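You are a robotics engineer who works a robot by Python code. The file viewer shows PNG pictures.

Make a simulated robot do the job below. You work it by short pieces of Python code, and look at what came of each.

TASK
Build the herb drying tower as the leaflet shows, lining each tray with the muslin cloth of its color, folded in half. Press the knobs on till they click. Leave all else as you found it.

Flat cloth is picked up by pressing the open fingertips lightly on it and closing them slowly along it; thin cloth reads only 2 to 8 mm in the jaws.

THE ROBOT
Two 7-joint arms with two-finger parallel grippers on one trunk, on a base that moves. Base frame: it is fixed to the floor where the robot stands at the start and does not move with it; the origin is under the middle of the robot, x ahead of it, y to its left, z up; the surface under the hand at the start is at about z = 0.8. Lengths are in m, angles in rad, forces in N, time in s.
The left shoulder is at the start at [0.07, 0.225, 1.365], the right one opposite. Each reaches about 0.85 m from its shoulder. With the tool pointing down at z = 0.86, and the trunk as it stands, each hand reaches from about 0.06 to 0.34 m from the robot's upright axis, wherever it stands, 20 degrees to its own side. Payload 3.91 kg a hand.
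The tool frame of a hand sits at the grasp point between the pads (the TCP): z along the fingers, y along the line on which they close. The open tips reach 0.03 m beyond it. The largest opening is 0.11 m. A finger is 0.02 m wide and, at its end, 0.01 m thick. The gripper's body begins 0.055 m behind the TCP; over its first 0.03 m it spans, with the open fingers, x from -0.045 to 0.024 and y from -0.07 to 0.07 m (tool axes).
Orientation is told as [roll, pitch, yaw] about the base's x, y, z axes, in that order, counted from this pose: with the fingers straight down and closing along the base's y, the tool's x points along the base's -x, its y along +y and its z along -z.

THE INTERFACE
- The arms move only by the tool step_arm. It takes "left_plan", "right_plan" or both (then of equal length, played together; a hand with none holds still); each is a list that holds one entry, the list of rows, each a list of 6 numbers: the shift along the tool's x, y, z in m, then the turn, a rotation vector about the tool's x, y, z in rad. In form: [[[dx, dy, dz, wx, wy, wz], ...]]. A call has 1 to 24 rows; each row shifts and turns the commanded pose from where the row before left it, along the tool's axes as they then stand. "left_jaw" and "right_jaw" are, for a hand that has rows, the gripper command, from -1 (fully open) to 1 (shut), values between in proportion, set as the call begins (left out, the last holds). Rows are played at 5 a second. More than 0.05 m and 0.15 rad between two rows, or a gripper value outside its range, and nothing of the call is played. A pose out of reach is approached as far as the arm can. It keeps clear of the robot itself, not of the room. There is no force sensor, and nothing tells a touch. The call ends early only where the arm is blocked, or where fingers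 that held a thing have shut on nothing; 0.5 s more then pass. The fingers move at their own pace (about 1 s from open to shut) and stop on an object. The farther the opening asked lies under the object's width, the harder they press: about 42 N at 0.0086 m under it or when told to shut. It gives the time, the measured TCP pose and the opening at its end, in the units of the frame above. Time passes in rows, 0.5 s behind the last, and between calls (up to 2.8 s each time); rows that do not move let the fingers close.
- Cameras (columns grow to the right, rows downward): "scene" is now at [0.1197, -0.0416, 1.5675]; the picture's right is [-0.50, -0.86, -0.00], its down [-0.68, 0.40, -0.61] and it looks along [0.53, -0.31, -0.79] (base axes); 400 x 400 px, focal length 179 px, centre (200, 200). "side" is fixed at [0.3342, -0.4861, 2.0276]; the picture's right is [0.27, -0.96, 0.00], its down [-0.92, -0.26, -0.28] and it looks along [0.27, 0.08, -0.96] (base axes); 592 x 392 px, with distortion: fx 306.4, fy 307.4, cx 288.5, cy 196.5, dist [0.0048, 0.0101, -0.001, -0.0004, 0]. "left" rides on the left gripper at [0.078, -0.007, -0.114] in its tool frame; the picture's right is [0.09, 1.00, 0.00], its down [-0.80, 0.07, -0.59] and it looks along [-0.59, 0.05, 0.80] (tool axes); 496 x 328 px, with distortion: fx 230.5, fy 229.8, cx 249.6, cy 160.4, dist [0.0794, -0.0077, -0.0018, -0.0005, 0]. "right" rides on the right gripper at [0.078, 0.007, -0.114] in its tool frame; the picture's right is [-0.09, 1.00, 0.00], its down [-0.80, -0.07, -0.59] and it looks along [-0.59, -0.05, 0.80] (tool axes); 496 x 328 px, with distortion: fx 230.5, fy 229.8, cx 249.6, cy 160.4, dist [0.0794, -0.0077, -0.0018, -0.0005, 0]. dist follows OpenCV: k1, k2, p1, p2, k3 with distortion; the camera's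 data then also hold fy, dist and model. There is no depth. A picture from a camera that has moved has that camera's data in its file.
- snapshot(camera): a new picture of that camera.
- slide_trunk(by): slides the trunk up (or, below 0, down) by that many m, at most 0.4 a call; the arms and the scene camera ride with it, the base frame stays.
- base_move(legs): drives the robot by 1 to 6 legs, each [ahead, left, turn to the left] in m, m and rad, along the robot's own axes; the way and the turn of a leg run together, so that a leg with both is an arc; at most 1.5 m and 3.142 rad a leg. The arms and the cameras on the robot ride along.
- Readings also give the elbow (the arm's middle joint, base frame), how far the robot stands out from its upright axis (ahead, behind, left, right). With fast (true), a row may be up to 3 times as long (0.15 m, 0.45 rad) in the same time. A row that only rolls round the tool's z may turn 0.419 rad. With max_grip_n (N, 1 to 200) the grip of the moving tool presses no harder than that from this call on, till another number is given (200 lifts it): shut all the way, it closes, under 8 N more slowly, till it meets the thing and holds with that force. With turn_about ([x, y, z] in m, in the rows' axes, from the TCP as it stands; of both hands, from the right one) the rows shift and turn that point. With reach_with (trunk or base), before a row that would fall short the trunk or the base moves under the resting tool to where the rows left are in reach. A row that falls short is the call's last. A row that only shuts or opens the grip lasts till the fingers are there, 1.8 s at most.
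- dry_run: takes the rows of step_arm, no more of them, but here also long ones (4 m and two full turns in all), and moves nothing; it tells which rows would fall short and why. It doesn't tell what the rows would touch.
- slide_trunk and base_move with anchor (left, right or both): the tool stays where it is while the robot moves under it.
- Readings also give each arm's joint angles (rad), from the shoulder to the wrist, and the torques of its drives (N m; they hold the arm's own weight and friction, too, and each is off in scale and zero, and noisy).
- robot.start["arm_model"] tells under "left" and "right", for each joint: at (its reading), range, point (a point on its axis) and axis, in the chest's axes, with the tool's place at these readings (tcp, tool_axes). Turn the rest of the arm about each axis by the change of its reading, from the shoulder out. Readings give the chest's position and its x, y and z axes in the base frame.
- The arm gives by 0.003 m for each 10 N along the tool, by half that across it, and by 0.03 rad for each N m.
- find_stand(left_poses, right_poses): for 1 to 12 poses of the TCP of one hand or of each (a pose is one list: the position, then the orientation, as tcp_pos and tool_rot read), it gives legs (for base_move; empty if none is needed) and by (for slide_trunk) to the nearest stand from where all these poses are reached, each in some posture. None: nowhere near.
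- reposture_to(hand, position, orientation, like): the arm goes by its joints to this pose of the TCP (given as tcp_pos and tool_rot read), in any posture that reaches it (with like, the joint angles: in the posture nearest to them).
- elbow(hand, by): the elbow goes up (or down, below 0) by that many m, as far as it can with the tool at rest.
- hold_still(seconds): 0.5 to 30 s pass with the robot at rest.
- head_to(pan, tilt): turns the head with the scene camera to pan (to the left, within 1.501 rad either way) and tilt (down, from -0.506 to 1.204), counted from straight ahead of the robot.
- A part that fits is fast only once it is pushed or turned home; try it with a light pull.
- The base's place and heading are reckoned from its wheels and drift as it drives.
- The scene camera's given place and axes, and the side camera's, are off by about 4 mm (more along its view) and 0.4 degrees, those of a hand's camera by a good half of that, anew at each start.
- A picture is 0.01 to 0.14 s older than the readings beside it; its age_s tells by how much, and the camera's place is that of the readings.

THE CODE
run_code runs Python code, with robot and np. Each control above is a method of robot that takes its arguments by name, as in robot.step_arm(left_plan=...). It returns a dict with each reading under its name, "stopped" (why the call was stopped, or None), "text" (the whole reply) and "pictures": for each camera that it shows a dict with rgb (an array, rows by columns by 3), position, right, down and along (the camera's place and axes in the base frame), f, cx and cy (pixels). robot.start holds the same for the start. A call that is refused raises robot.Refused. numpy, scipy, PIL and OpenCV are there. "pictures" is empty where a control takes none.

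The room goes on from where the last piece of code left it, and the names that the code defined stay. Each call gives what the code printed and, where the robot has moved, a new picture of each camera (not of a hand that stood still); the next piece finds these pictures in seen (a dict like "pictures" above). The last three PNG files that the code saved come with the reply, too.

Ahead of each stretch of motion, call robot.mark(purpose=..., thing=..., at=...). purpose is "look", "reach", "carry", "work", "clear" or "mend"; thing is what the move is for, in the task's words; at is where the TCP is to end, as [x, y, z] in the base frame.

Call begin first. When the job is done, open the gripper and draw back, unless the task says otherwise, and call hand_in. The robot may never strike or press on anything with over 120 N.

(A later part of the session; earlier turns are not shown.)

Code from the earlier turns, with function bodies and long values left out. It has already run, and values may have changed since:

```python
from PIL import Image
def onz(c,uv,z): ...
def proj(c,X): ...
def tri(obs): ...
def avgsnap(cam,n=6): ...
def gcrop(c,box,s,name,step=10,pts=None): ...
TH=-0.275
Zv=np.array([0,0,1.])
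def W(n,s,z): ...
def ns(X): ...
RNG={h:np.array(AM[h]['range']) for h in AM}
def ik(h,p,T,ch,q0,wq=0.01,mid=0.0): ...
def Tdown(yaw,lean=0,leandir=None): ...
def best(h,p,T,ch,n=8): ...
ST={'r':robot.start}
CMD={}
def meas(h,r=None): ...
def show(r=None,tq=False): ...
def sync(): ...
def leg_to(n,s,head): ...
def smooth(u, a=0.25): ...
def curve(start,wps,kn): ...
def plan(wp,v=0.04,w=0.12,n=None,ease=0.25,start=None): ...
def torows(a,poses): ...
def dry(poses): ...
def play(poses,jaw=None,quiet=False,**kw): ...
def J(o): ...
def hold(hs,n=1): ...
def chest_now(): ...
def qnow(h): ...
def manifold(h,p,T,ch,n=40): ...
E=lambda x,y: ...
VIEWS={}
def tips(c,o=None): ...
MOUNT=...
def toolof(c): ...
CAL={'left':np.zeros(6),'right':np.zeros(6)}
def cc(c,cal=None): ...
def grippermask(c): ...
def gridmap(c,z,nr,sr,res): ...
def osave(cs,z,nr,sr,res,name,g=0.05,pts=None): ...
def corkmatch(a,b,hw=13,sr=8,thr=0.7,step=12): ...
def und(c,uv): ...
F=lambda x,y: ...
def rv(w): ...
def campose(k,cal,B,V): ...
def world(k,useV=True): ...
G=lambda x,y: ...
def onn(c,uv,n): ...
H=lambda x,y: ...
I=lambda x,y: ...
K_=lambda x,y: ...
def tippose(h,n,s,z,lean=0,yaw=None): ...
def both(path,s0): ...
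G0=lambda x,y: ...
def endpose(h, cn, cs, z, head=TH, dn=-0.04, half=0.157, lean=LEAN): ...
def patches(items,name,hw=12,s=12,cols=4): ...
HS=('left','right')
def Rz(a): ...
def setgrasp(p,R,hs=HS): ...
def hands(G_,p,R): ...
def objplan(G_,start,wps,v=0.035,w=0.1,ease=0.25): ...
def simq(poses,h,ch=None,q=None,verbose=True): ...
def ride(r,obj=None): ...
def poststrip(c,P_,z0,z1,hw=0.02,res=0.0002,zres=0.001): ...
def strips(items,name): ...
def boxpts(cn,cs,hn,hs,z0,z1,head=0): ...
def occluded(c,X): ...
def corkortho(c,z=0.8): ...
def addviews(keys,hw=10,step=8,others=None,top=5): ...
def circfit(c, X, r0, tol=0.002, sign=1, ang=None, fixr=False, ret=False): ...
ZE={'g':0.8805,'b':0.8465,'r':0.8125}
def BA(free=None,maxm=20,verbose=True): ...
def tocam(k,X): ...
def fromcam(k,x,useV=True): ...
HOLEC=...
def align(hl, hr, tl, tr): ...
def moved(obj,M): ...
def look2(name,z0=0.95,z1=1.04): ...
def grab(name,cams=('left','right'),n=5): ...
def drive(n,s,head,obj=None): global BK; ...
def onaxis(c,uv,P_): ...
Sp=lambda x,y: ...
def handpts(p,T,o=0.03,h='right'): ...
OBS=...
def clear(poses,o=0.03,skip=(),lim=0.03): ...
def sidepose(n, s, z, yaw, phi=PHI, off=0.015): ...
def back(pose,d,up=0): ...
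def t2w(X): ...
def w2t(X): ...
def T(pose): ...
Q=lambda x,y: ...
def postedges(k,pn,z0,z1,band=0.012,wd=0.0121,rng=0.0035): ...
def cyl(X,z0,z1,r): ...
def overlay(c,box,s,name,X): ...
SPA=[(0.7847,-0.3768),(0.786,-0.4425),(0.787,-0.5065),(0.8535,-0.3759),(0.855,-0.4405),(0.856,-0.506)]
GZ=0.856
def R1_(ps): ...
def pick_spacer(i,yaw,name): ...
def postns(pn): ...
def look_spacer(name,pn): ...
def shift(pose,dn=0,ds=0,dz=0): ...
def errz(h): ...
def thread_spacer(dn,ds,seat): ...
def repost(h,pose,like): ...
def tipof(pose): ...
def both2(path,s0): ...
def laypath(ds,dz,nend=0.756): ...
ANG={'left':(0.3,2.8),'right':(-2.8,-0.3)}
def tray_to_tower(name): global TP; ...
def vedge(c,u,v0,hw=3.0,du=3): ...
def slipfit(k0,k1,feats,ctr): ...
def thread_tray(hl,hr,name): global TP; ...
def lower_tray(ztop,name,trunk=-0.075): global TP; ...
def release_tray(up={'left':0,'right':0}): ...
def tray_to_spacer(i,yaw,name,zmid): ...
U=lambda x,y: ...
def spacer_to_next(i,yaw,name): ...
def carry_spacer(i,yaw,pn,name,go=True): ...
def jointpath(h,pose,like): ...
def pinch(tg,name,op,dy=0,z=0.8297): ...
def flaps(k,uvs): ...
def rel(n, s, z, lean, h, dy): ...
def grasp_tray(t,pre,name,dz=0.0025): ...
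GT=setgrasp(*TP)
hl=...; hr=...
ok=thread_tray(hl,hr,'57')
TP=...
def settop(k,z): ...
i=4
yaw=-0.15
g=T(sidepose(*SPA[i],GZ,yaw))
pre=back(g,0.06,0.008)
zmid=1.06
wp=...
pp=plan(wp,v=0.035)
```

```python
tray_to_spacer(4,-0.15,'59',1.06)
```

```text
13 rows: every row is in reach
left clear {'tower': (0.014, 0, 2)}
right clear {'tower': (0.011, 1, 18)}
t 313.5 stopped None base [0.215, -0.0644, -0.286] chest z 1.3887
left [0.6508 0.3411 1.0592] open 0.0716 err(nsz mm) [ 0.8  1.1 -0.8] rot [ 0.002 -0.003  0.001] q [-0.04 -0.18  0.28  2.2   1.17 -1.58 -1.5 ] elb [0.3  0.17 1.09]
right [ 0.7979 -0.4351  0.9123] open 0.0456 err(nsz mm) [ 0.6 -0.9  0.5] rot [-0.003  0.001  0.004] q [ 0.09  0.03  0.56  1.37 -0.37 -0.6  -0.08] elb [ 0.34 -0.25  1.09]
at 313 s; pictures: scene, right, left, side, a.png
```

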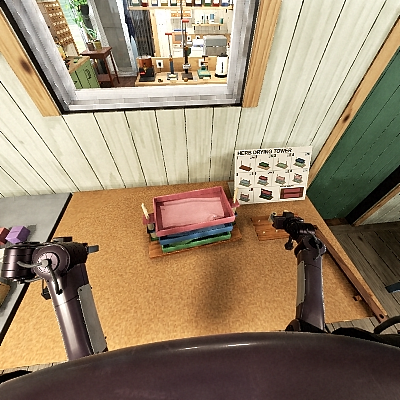

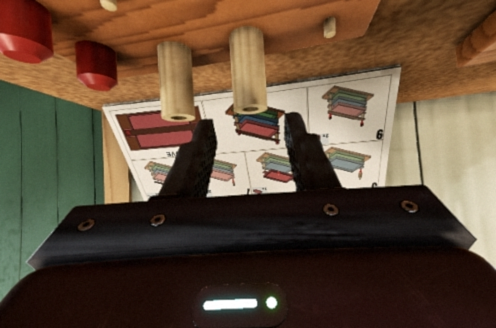

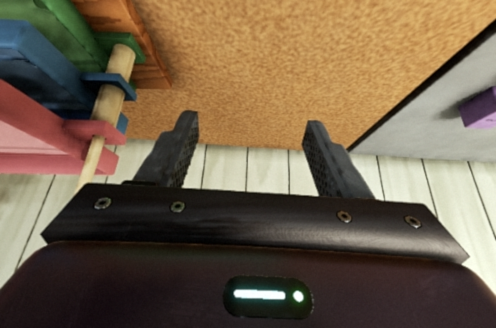

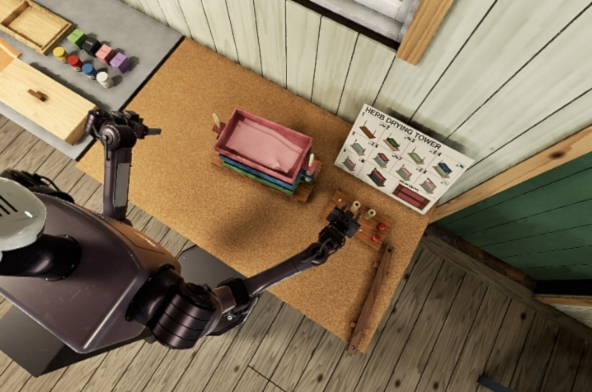

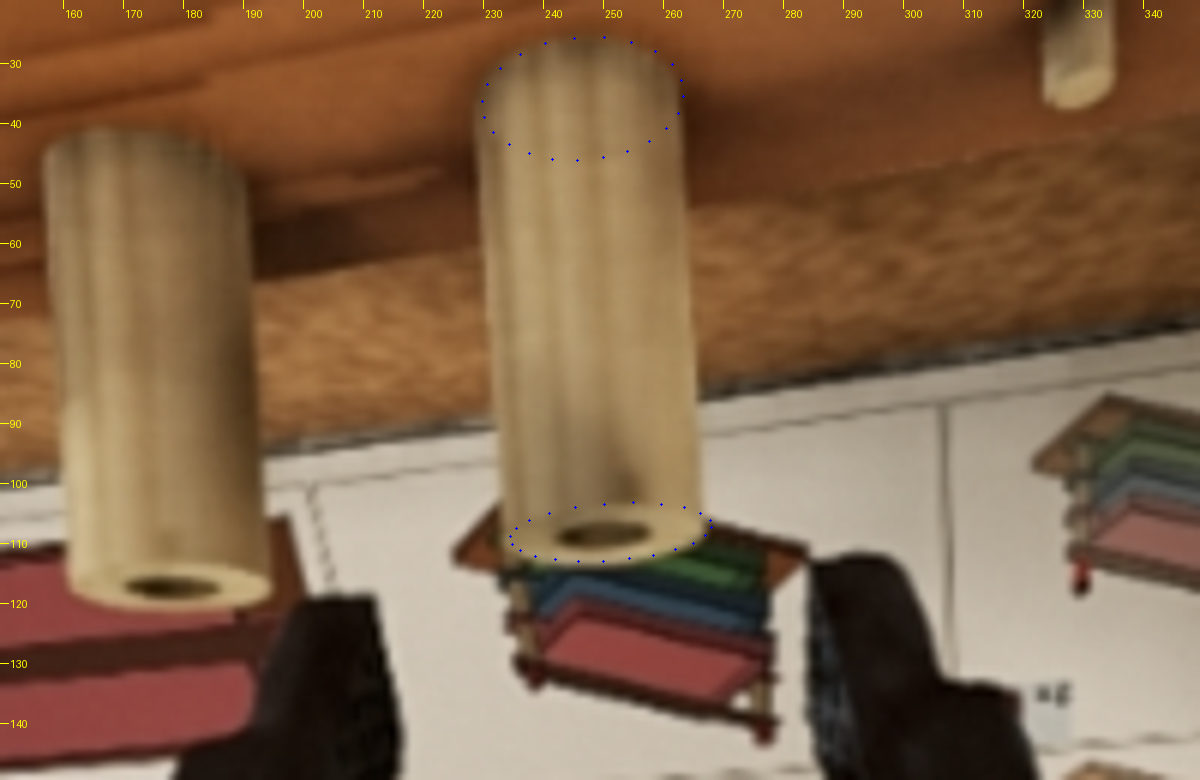

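```python
g=T(sidepose(*SPA[4],GZ,-0.15))
pp=plan(R1_([g]),v=0.025,ease=0.25);r=dry(pp);clear(pp,0.046,skip=('spacers',),lim=0.02)
if 'every row' in r['text']:
    play(pp,quiet=True);play(hold(['right']),jaw=1,quiet=True);show()
    c,=grab('60',('right',));w=world('R60')
    overlay(w,(180,40,320,200),5,'b.png',cyl(W(*SPA[4],0),0.8103,0.8703,0.014))
    overlay(world('R59'),(0,0,140,110),8,'a.png',np.vstack([cyl(W(0.788,-0.566,0),0.8103,0.8403,0.014),cyl(W(0.840,-0.565,0),0.8103,0.8403,0.014)]))
```

```text
4 rows: every row is in reach
right clear {}
t 316.2 stopped None base [0.215, -0.0644, -0.286] chest z 1.3887
left [0.6509 0.341  1.0593] open 0.0716 err(nsz mm) [ 0.9  1.  -0.7] rot [ 0.002 -0.003  0.001] q [-0.04 -0.18  0.28  2.2   1.17 -1.58 -1.5 ] elb [0.3  0.17 1.09]
right [ 0.8436 -0.441   0.8659] open 0.0265 err(nsz mm) [0.5 0.1 0.3] rot [-0.004 -0.004  0.002] q [ 0.27  0.12  0.5   0.99 -0.29 -0.42 -0.15] elb [ 0.39 -0.27  1.11]
at 316 s; pictures: scene, right, side, b.png, a.png
```

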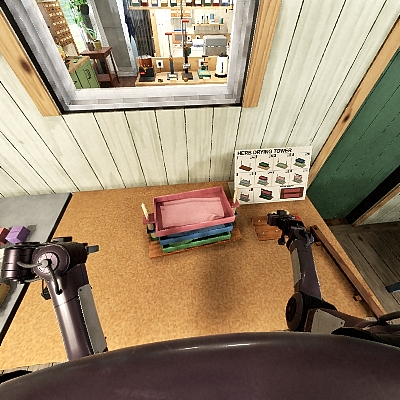

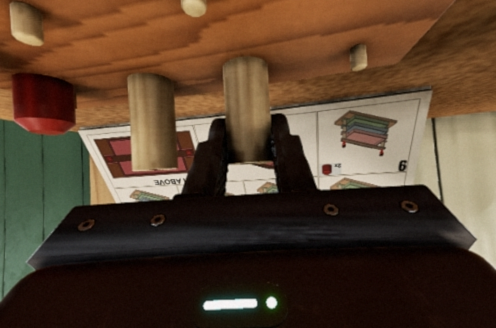

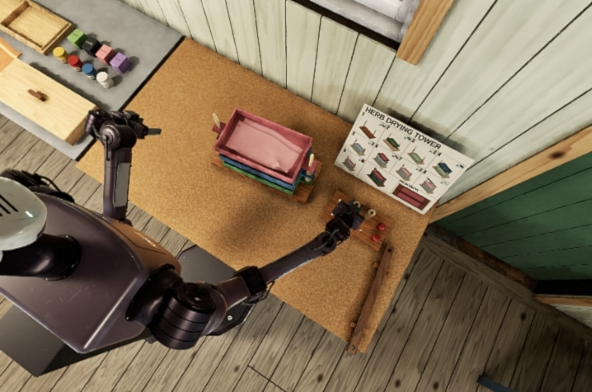

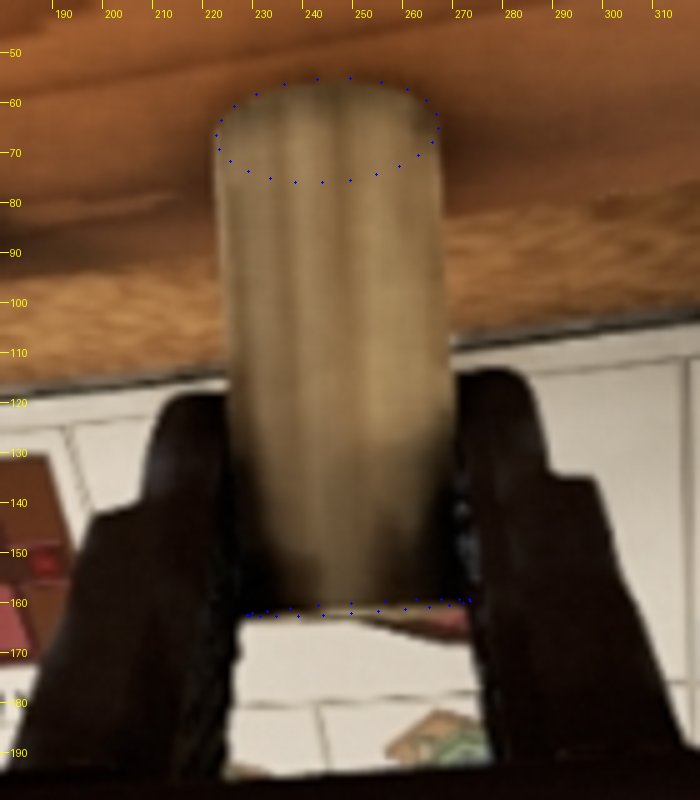

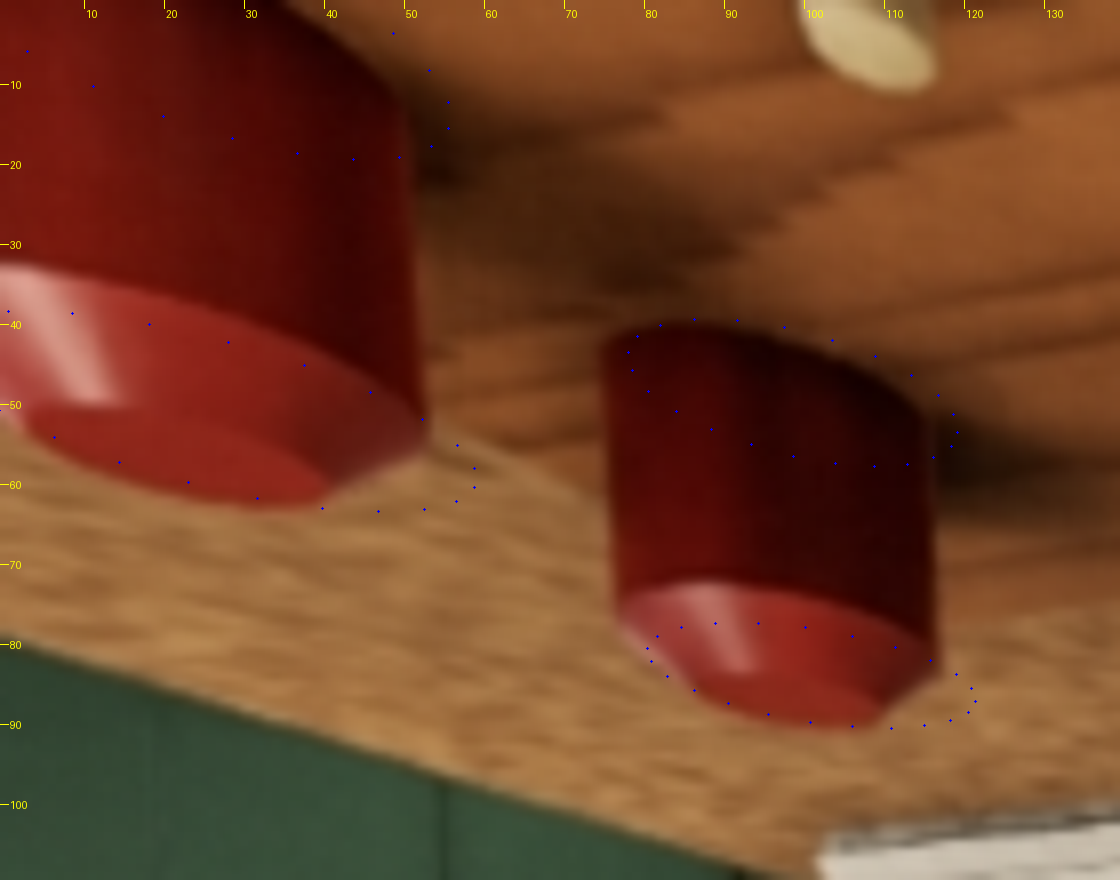

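```python
carry_spacer(4,-0.15,'R','61')
```

```text
16 rows: every row is in reach
right clear {}
t 320.4 stopped None base [0.215, -0.0644, -0.286] chest z 1.3886
left [0.6509 0.3416 1.059 ] open 0.0716 err(nsz mm) [ 0.9  1.6 -1. ] rot [ 0.002 -0.003  0.001] q [-0.04 -0.18  0.28  2.2   1.17 -1.58 -1.5 ] elb [0.3  0.17 1.09]
right [ 0.8471 -0.2218  1.1468] open 0.0265 err(nsz mm) [-0.2  0.   0.5] rot [-0.001 -0.001 -0.001] q [ 0.22  0.09 -0.04  1.9  -0.13 -1.23  0.21] elb [ 0.38 -0.25  1.1 ]
axis off mm [-0.2344 -0.0205] bottom 1.0915543177883076
at 320 s; pictures: scene, right, side, a.png
```

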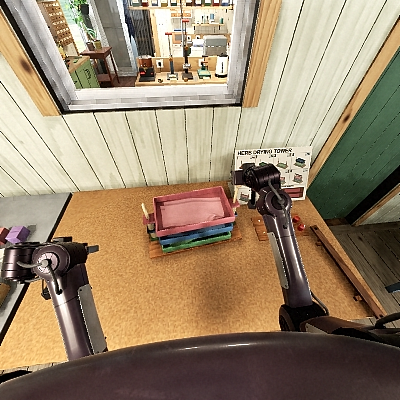

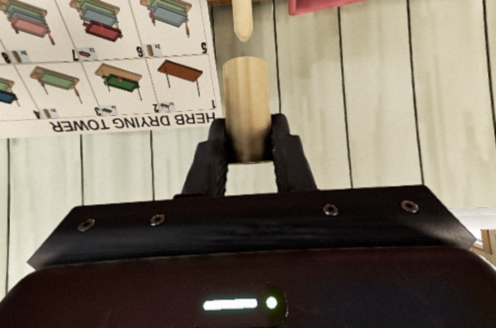

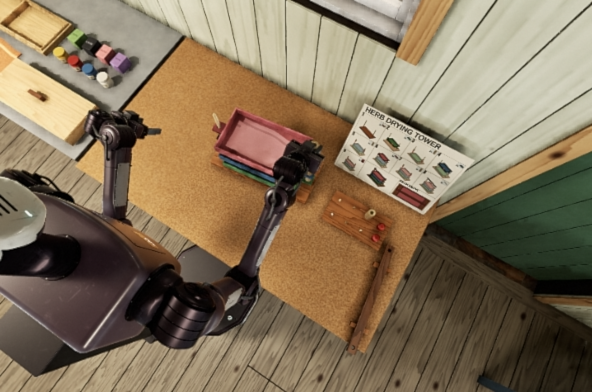

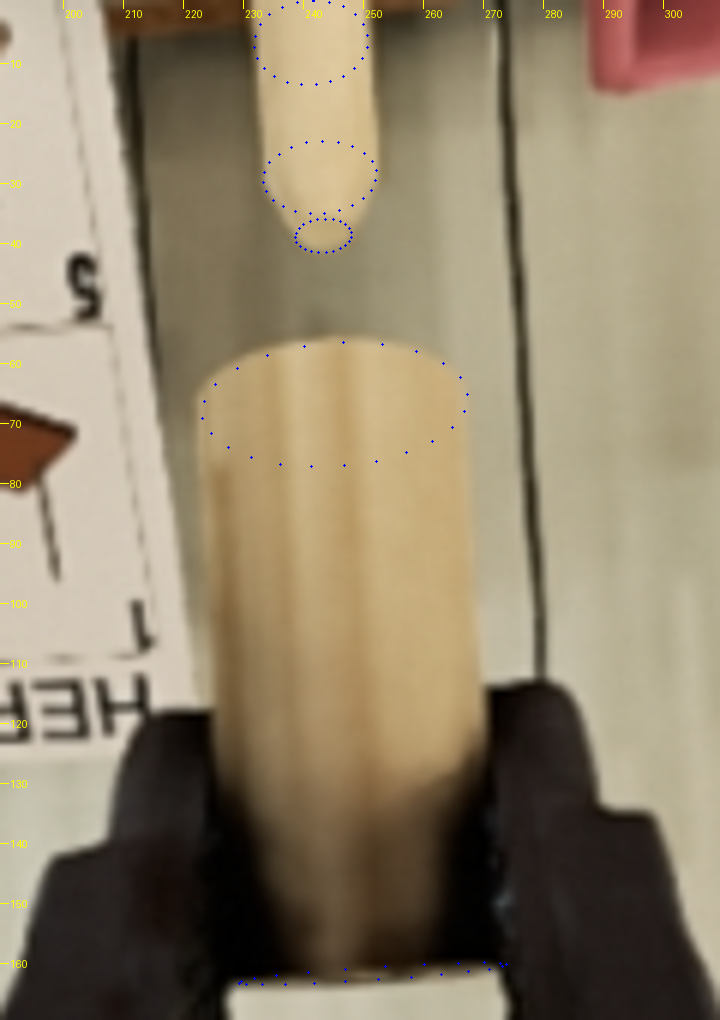

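```python
ok=thread_spacer(0.0002,0,0.9830);print(ok)
look_spacer('62','R')
```

```text
threaded: err [-0.2  0.5  0.4]
t 323.5 stopped None base [0.215, -0.0644, -0.286] chest z 1.3886
left [0.6511 0.342  1.0588] open 0.0716 err(nsz mm) [ 1.1  2.  -1.2] rot [ 0.002 -0.002  0.003] q [-0.04 -0.18  0.28  2.2   1.17 -1.58 -1.5 ] elb [0.3  0.17 1.09]
   tq [6.78, 0.75, -0.81, 6.86, -0.55, 0.12, 0.05]
right [ 0.8477 -0.2212  1.0383] open 0.0265 err(nsz mm) [0.2 0.6 1.1] rot [-0.002 -0.     0.   ] q [ 0.11  0.14 -0.12  1.72 -0.04 -0.93  0.21] elb [ 0.35 -0.27  1.1 ]
   tq [8.82, 2.22, 1.87, 7.42, 0.58, 0.19, -0.02]
True
axis off mm [0.4274 0.5894] bottom 0.9830543416525349
at 323 s; pictures: scene, right, side, a.png
```

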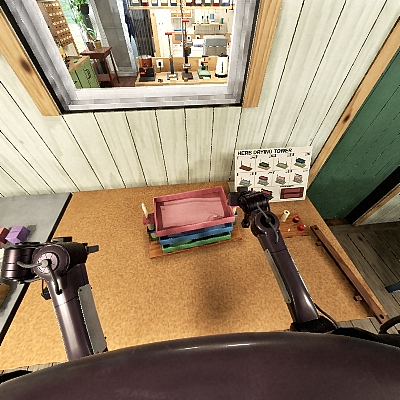

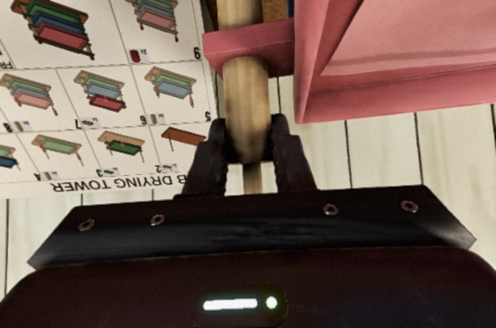

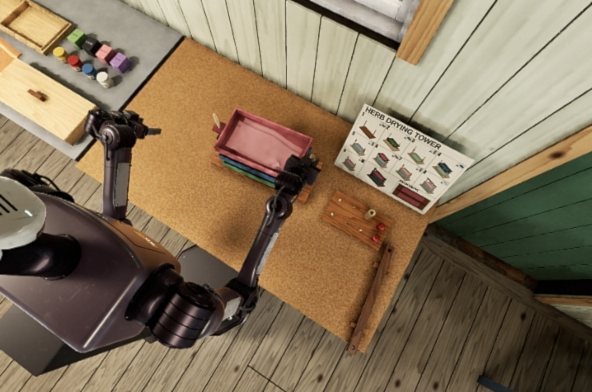

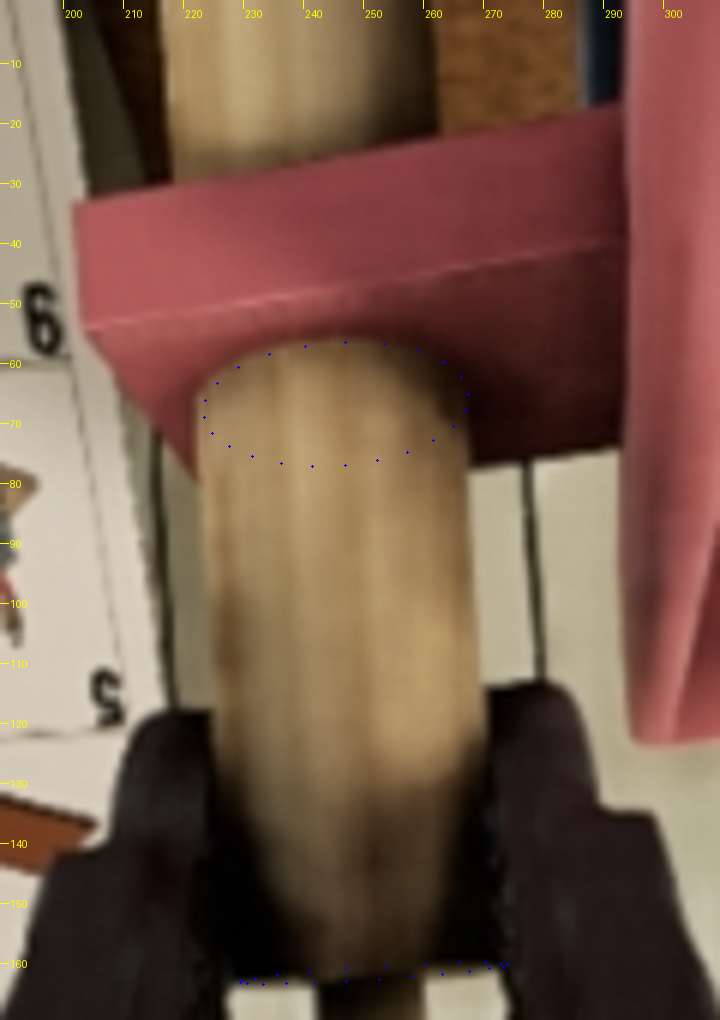

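```python
ok=spacer_to_next(5,-0.2,'63');print(ok)
settop('spR',1.043)
```

```text
21 rows: every row is in reach
right clear {'postR': (0.014, 0, 20), 'tower': (0.008, 0, 19), 'knobs': (0.01, 20, 3)}
t 331.3 stopped None base [0.215, -0.0644, -0.286] chest z 1.3886
left [0.6509 0.3406 1.0594] open 0.0716 err(nsz mm) [ 0.9  0.6 -0.6] rot [ 0.004 -0.002  0.002] q [-0.04 -0.18  0.28  2.2   1.17 -1.58 -1.5 ] elb [0.3  0.17 1.09]
right [ 0.8443 -0.5056  0.8661] open 0.0262 err(nsz mm) [0.3 0.5 0.5] rot [-0.    -0.008 -0.002] q [ 0.32  0.33  0.35  0.81 -0.32 -0.3   0.09] elb [ 0.4  -0.33  1.13]
True
at 331 s; pictures: scene, right, side, b.png
```

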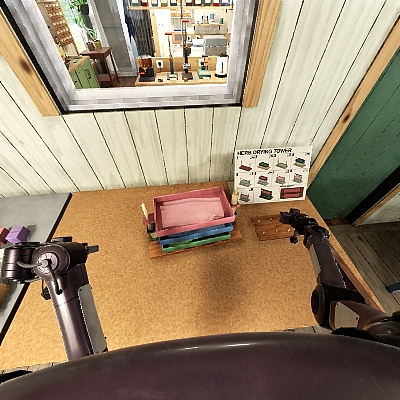

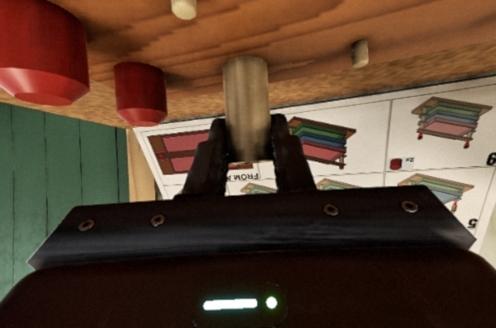

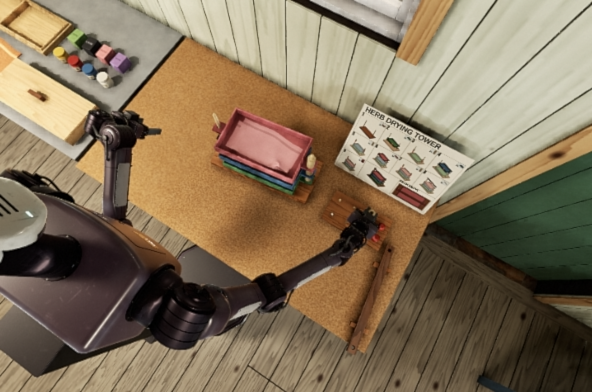

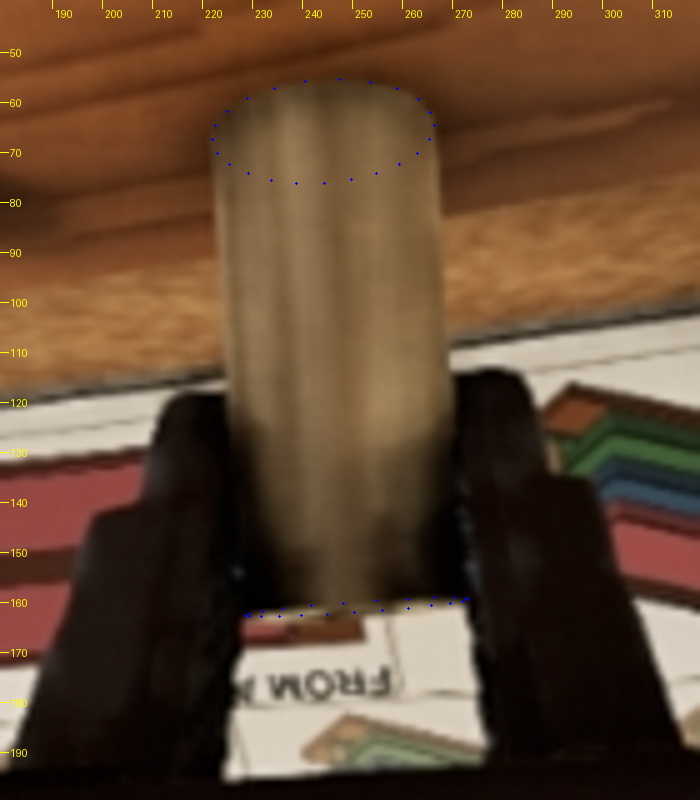

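```python
carry_spacer(5,-0.2,'L','64')
```

```text
31 rows: every row is in reach
right clear {'knobs': (0.019, 0, 3)}
t 339.4 stopped None base [0.215, -0.0644, -0.286] chest z 1.3878
left [0.651  0.3424 1.0588] open 0.0716 err(nsz mm) [ 1.   2.4 -1.2] rot [ 0.001 -0.001  0.002] q [-0.04 -0.18  0.28  2.2   1.17 -1.58 -1.49] elb [0.3  0.18 1.09]
right [0.8013 0.1507 1.1461] open 0.026 err(nsz mm) [-0.7 -0.4 -0.2] rot [ 0.002 -0.001 -0.004] q [ 0.61 -0.05 -0.9   1.56 -0.06 -1.19  0.62] elb [ 0.48 -0.2   1.15]
axis off mm [-0.6818 -0.4683] bottom 1.0908543416525345
at 339 s; pictures: scene, right, side, a.png
```

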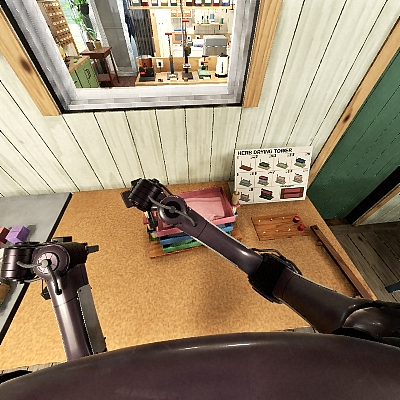

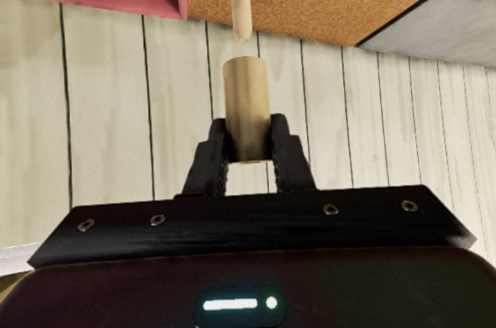

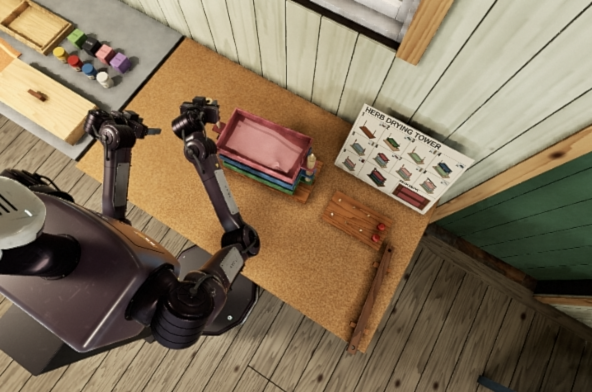

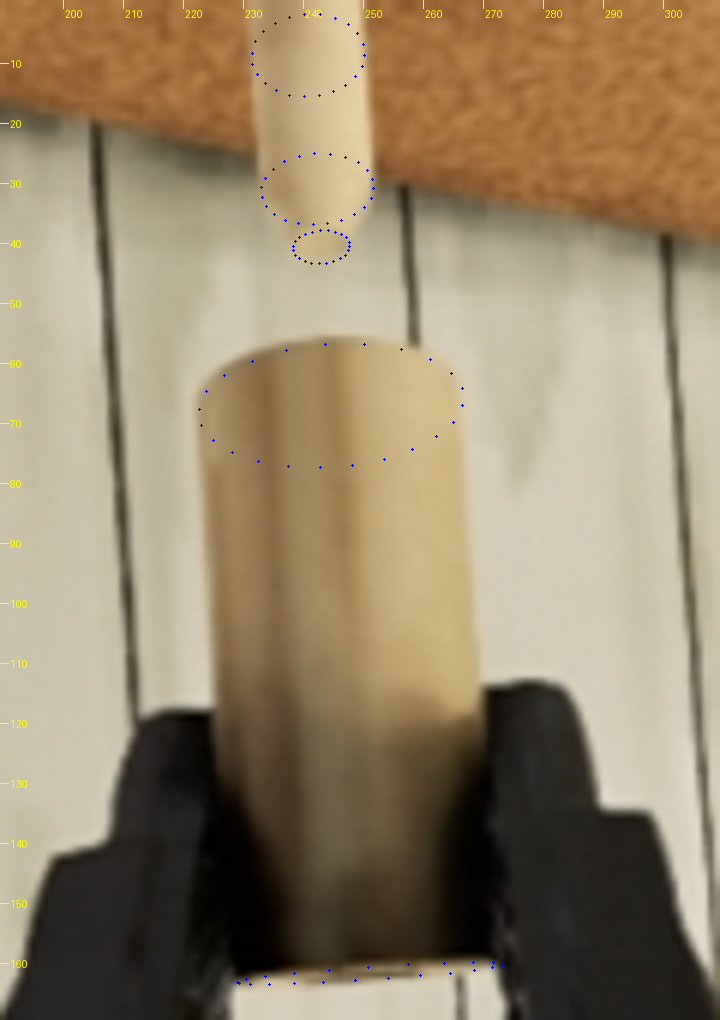

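```python
ok=thread_spacer(0.0004,0.0002,0.9832);print(ok)
look_spacer('65','L');settop('spL',1.043)
```

```text
threaded: err [ 0.2 -0.7 -0.4]
t 342.6 stopped None base [0.215, -0.0644, -0.286] chest z 1.3889
left [0.651  0.3427 1.0586] open 0.0716 err(nsz mm) [ 1.   2.7 -1.4] rot [ 0.001 -0.001  0.002] q [-0.04 -0.18  0.28  2.2   1.17 -1.58 -1.5 ] elb [0.3  0.17 1.09]
   tq [7.09, 0.07, -0.54, 6.91, -0.53, 0.05, 0.09]
right [0.8021 0.1513 1.0381] open 0.026 err(nsz mm) [-0.3 -0.1 -0. ] rot [ 0.001 -0.001 -0.005] q [ 0.58  0.01 -1.06  1.37  0.06 -0.94  0.67] elb [ 0.47 -0.21  1.14]
   tq [11.99, -5.23, 4.89, 7.34, 0.64, 0.25, -0.06]
True
axis off mm [0.1097 0.0508] bottom 0.9828543177883075
at 343 s; pictures: scene, right, side, a.png
```

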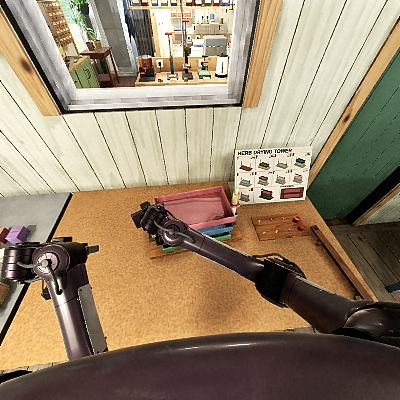

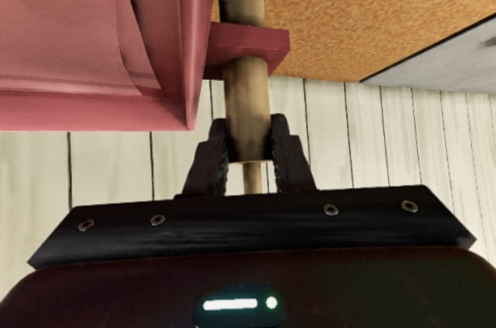

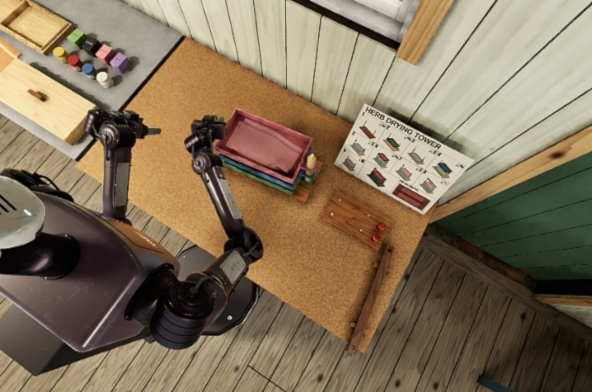

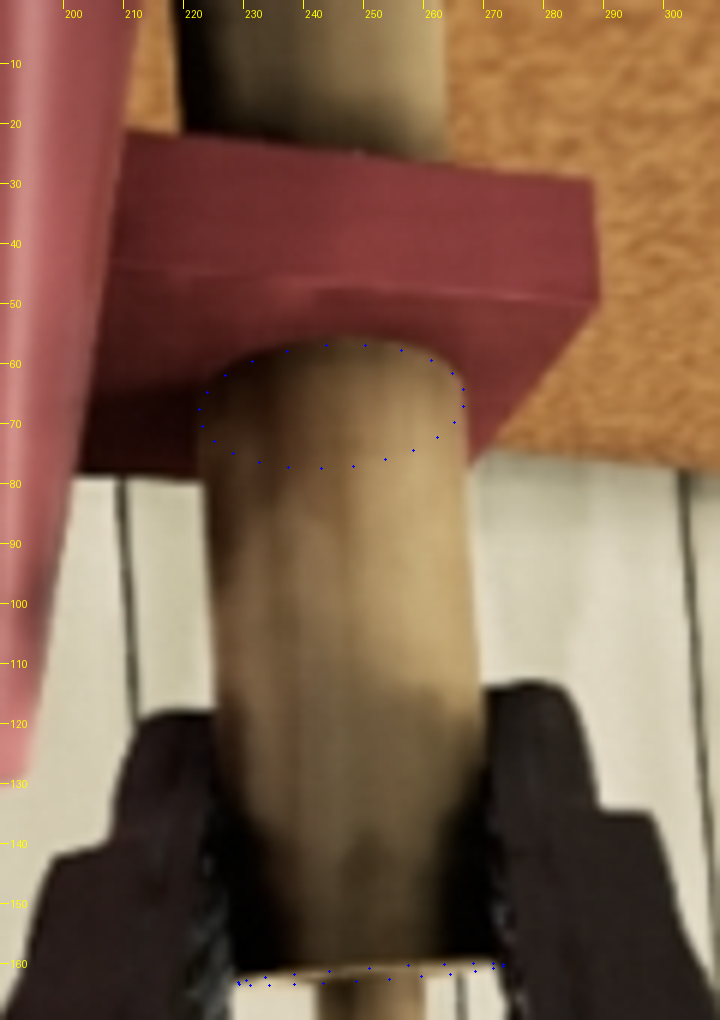

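```python
sd=avgsnap('side',8); cc,=grab('65',('scene',),8)
# which views see the bar?
pts=np.array([W(0.77,-0.635,0.84),W(0.585,-0.66,0.84),W(0.40,-0.69,0.84)])
for k in VIEWS:
    try:
        w=world(k);uv=proj(w,pts);H,Wd=w['rgb'].shape[:2]
        dep=(pts-w['position'])@w['along']
        ins=(uv[:,0]>0)&(uv[:,0]<Wd)&(uv[:,1]>0)&(uv[:,1]<H)&(dep>0)
        if ins.any(): print(k,uv.round(0).tolist(),dep.round(2))
    except Exception as e: print(k,e)
```

```text
R0 [[28.0, 208.0], [-49.0, 112.0], [-237.0, -109.0]] [0.44 0.33 0.22]
C4 'scene'
C6 'scene'
C7 'scene'
C8 'scene'
R9 [[118.0, 153.0], [3134659.0, 227430.0], [-73942.0, -9979.0]] [ 0.22  0.05 -0.12]
C11 'scene'
C15 'scene'
C25 'scene'
C33 'scene'
C36 'scene'
R41 [[107.0, 90.0], [1220.0, 471.0], [910.0, 323.0]] [ 0.22  0.05 -0.12]
R42 [[64.0, 132.0], [-58665805296.0, -6391978548.0], [710.0, 199.0]] [ 0.17 -0.   -0.17]
R43 [[51.0, 8.0], [3037981458.0, 1558001141.0], [743.0, 349.0]] [ 0.17  0.   -0.17]
R44 [[69.0, 102.0], [71440635685.0, 15922793345.0], [720.0, 241.0]] [ 0.17  0.   -0.17]
L50 [[357.0, 298.0], [258.0, 302.0], [164.0, 309.0]] [0.45 0.46 0.48]
C51 'scene'
C65 'scene'
at 343 s; pictures: none, as the robot has not moved
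```

```python
gcrop(sd,(320,205,420,365),6,'a.png')
gcrop(cc,(295,210,400,330),8,'b.png')
ims=[]
for k,box in (('R41',(0,30,200,170)),('R44',(0,30,200,170))):
    gcrop(world(k),box,5,'c.png');ims.append(np.array(Image.open('c.png')))
Image.fromarray(np.vstack(ims)).save('c.png')
```

```text
at 343 s; pictures: a.png, b.png, c.png
```

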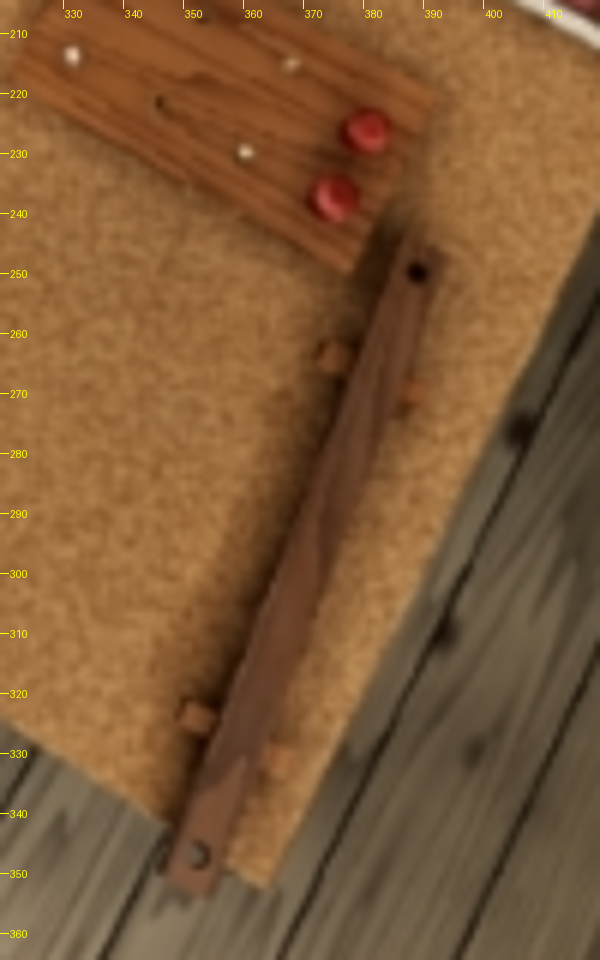

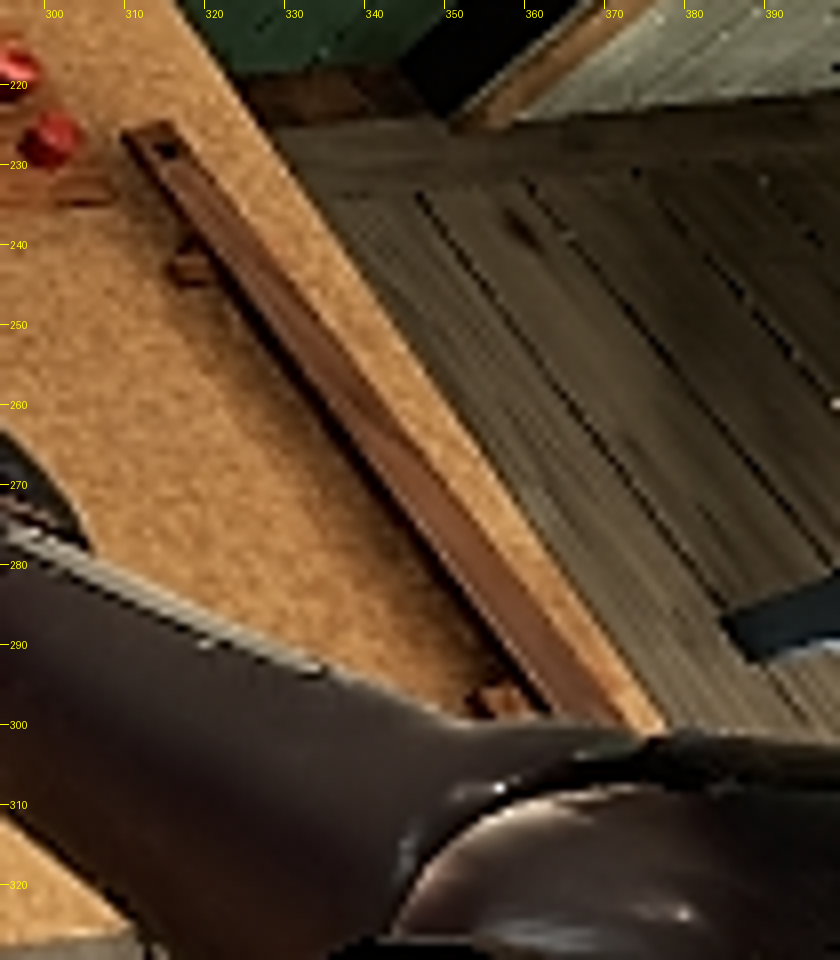

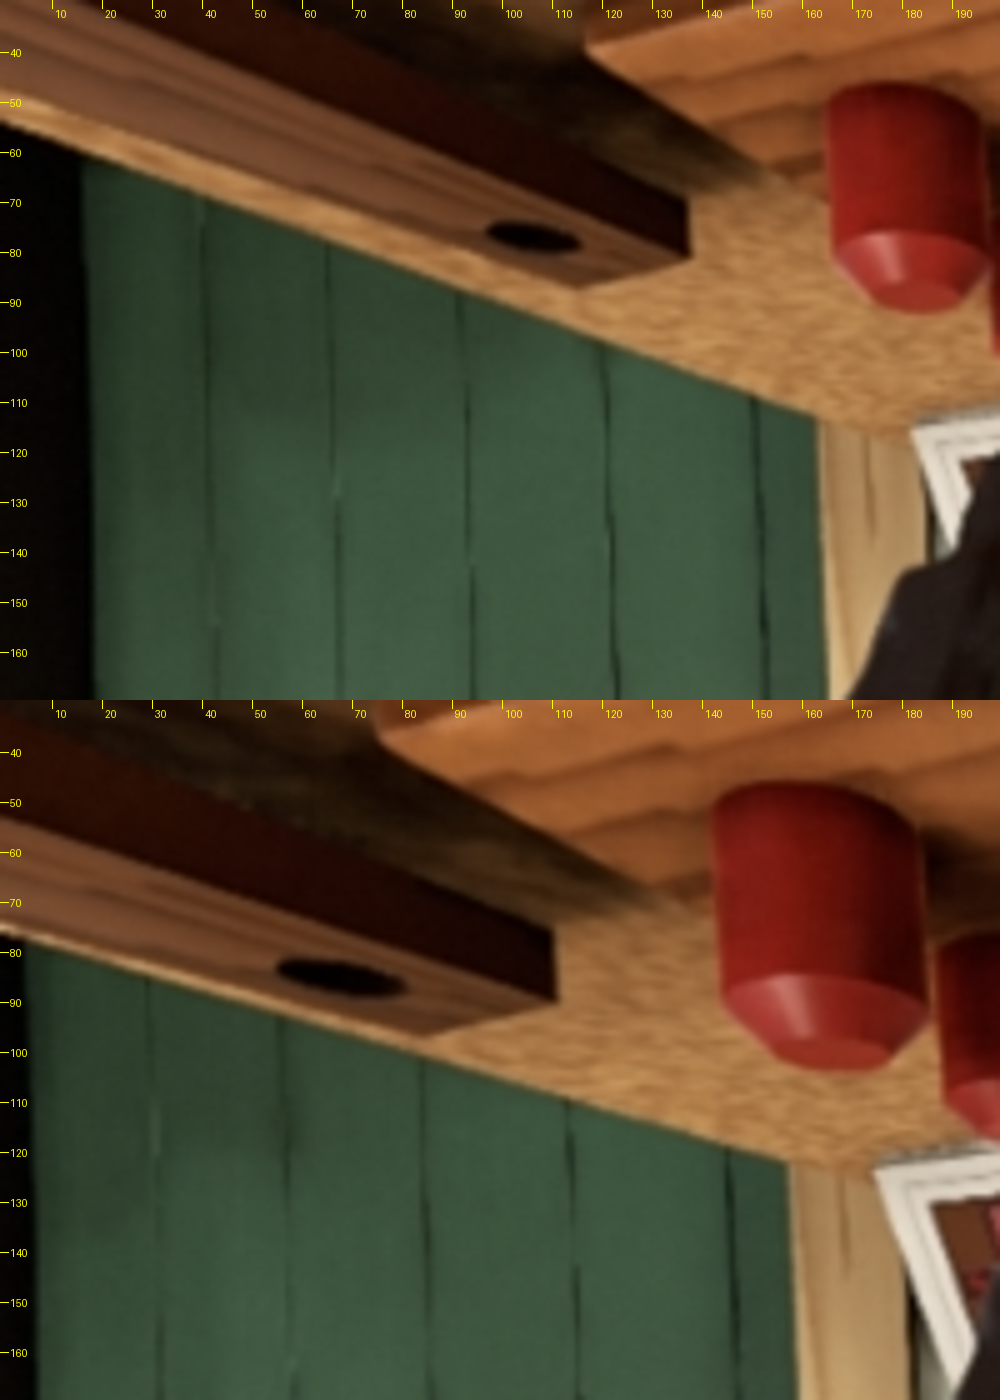

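```python
h,e=tri([(world('R41'),(105.6,76.5)),(world('R44'),(67.2,84.7))]);print('hole',ns(h),e)
c1,e=tri([(world('R41'),(137.3,80.6)),(world('R44'),(110.7,89.5))]);print('c1',ns(c1),e)
c1b,e=tri([(world('R41'),(136.7,69.3)),(world('R44'),(109.8,75.2))]);print('c1b',ns(c1b),e)
c2,e=tri([(world('R41'),(115,86.9)),(world('R44'),(84.5,96.5))]);print('c2',ns(c2),e)
ims=[]
for k in ('R9','R0','R42'):
    w=world(k);uv=proj(w,h);print(k,uv,ns(w['position']))
    u,v=int(uv[0]),int(uv[1]);u=max(u,60);box=(u-60,v-45,u+60,v+45)
    overlay(w,box,5,'c.png',np.array([h,c1,c1b,c2]));ims.append(np.array(Image.open('c.png')))
Image.fromarray(np.hstack(ims)).save('c.png')
```

```text
hole [ 0.7704 -0.6362  0.8272] [0.3, 0.39]
c1 [ 0.7896 -0.6197  0.8262] [0.41, 0.52]
c1b [ 0.7898 -0.6199  0.815 ] [0.31, 0.4]
c2 [ 0.7943 -0.6515  0.8258] [0.3, 0.38]
R9 [  6.6437 150.033 ] [0.6263 0.2938 0.9655]
R0 [ 32.8176 203.235 ] [ 0.3689 -0.304   1.1436]
R42 [ 62.208  114.2279] [ 0.6484 -0.4646  0.8772]
at 343 s; pictures: c.png
```

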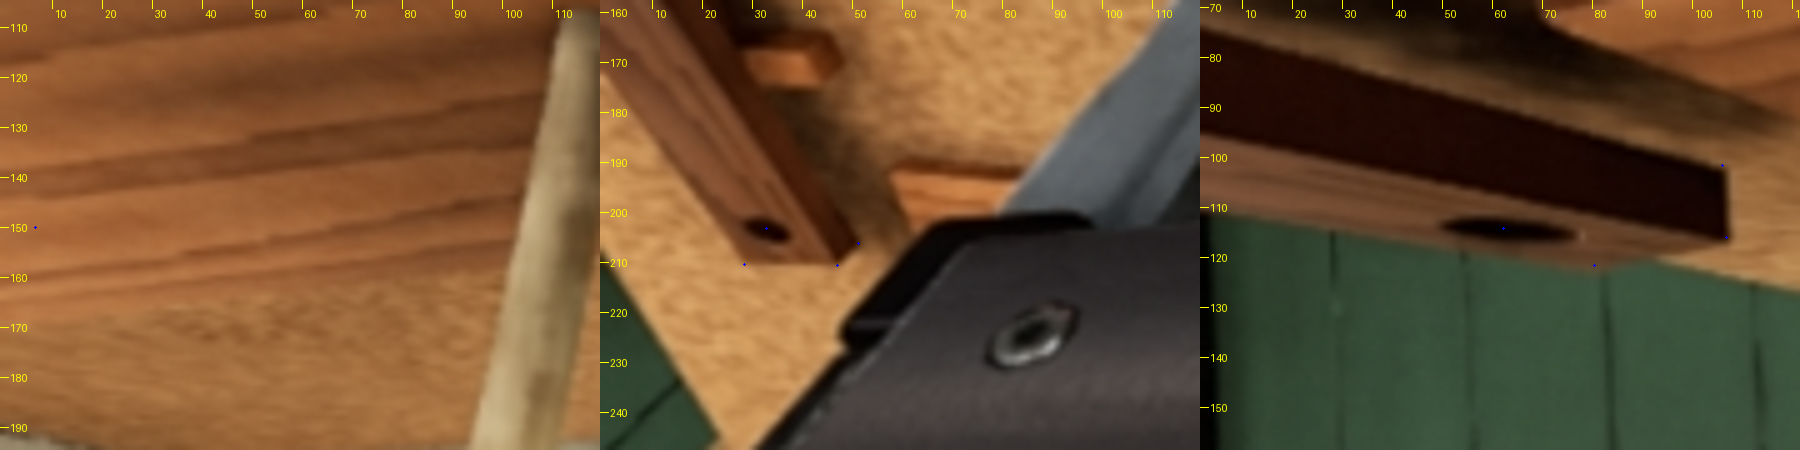

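```python
def blob(c,uv,r=3,sign=-1,ch=None):
    img=c['rgb'].astype(float).sum(2) if ch is None else c['rgb'][...,ch].astype(float)
    u,v=uv
    for _ in range(4):
        x0,y0=int(round(u)),int(round(v));yy,xx=np.mgrid[y0-r-1:y0+r+2,x0-r-1:x0+r+2];p=img[yy,xx];d=np.hypot(xx-u,yy-v)
        bg=np.median(p[(d>r-0.5)&(d<r+1)]);w=np.clip(sign*(p-bg),0,None)*(d<=r);w=np.clip(w-0.25*w.max(),0,None)
        u,v=(w*xx).sum()/w.sum(),(w*yy).sum()/w.sum()
    return np.array([u,v])
uf=blob(sd,(389,249.7));print(uf)
A=onz(sd,uf,0.827);B=onz(sd,(352.2,346.8),0.827);print(ns(A),ns(B),np.linalg.norm(A-B),np.arctan2(*(ns(A-B)[1::-1])))
# edges of the bar top in the side view
osave([sd],0.827,(0.33,0.83),(-0.76,-0.56),0.0005,'a.png',g=0.05)
for i,uv in ((0,(331.5,213.5)),(2,(360.2,229.7)),(5,(367.7,215))):
    u=blob(sd,uv,sign=1);print(i,u,ns(onz(sd,u,0.822))[:2]-SPA[i])
print(RNG['right'])
print(chest_now()[0],ns(chest_now()[0]))
```

```text
[389.0751 249.9785]
[ 0.777  -0.6367  0.827 ] [ 0.4006 -0.677   0.827 ] 0.37849931539988285 0.10663672278987196
0 [331.6126 213.6936] [0.0021 0.001 ]
2 [360.4589 229.7505] [0.0043 0.0023]
5 [368.1768 215.1132] [0.0024 0.0017]
[[-1.1519  2.9671]
 [-0.4014  2.5656]
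 [-2.5656  2.5656]
 [ 0.0349  2.5133]
 [-1.4661  1.4661]
 [-2.0071  2.0071]
 [-3.002   3.002 ]]
[ 0.2222 -0.0633  1.3889] [ 0.231  -0.0006  1.3889]
at 343 s; pictures: a.png
```

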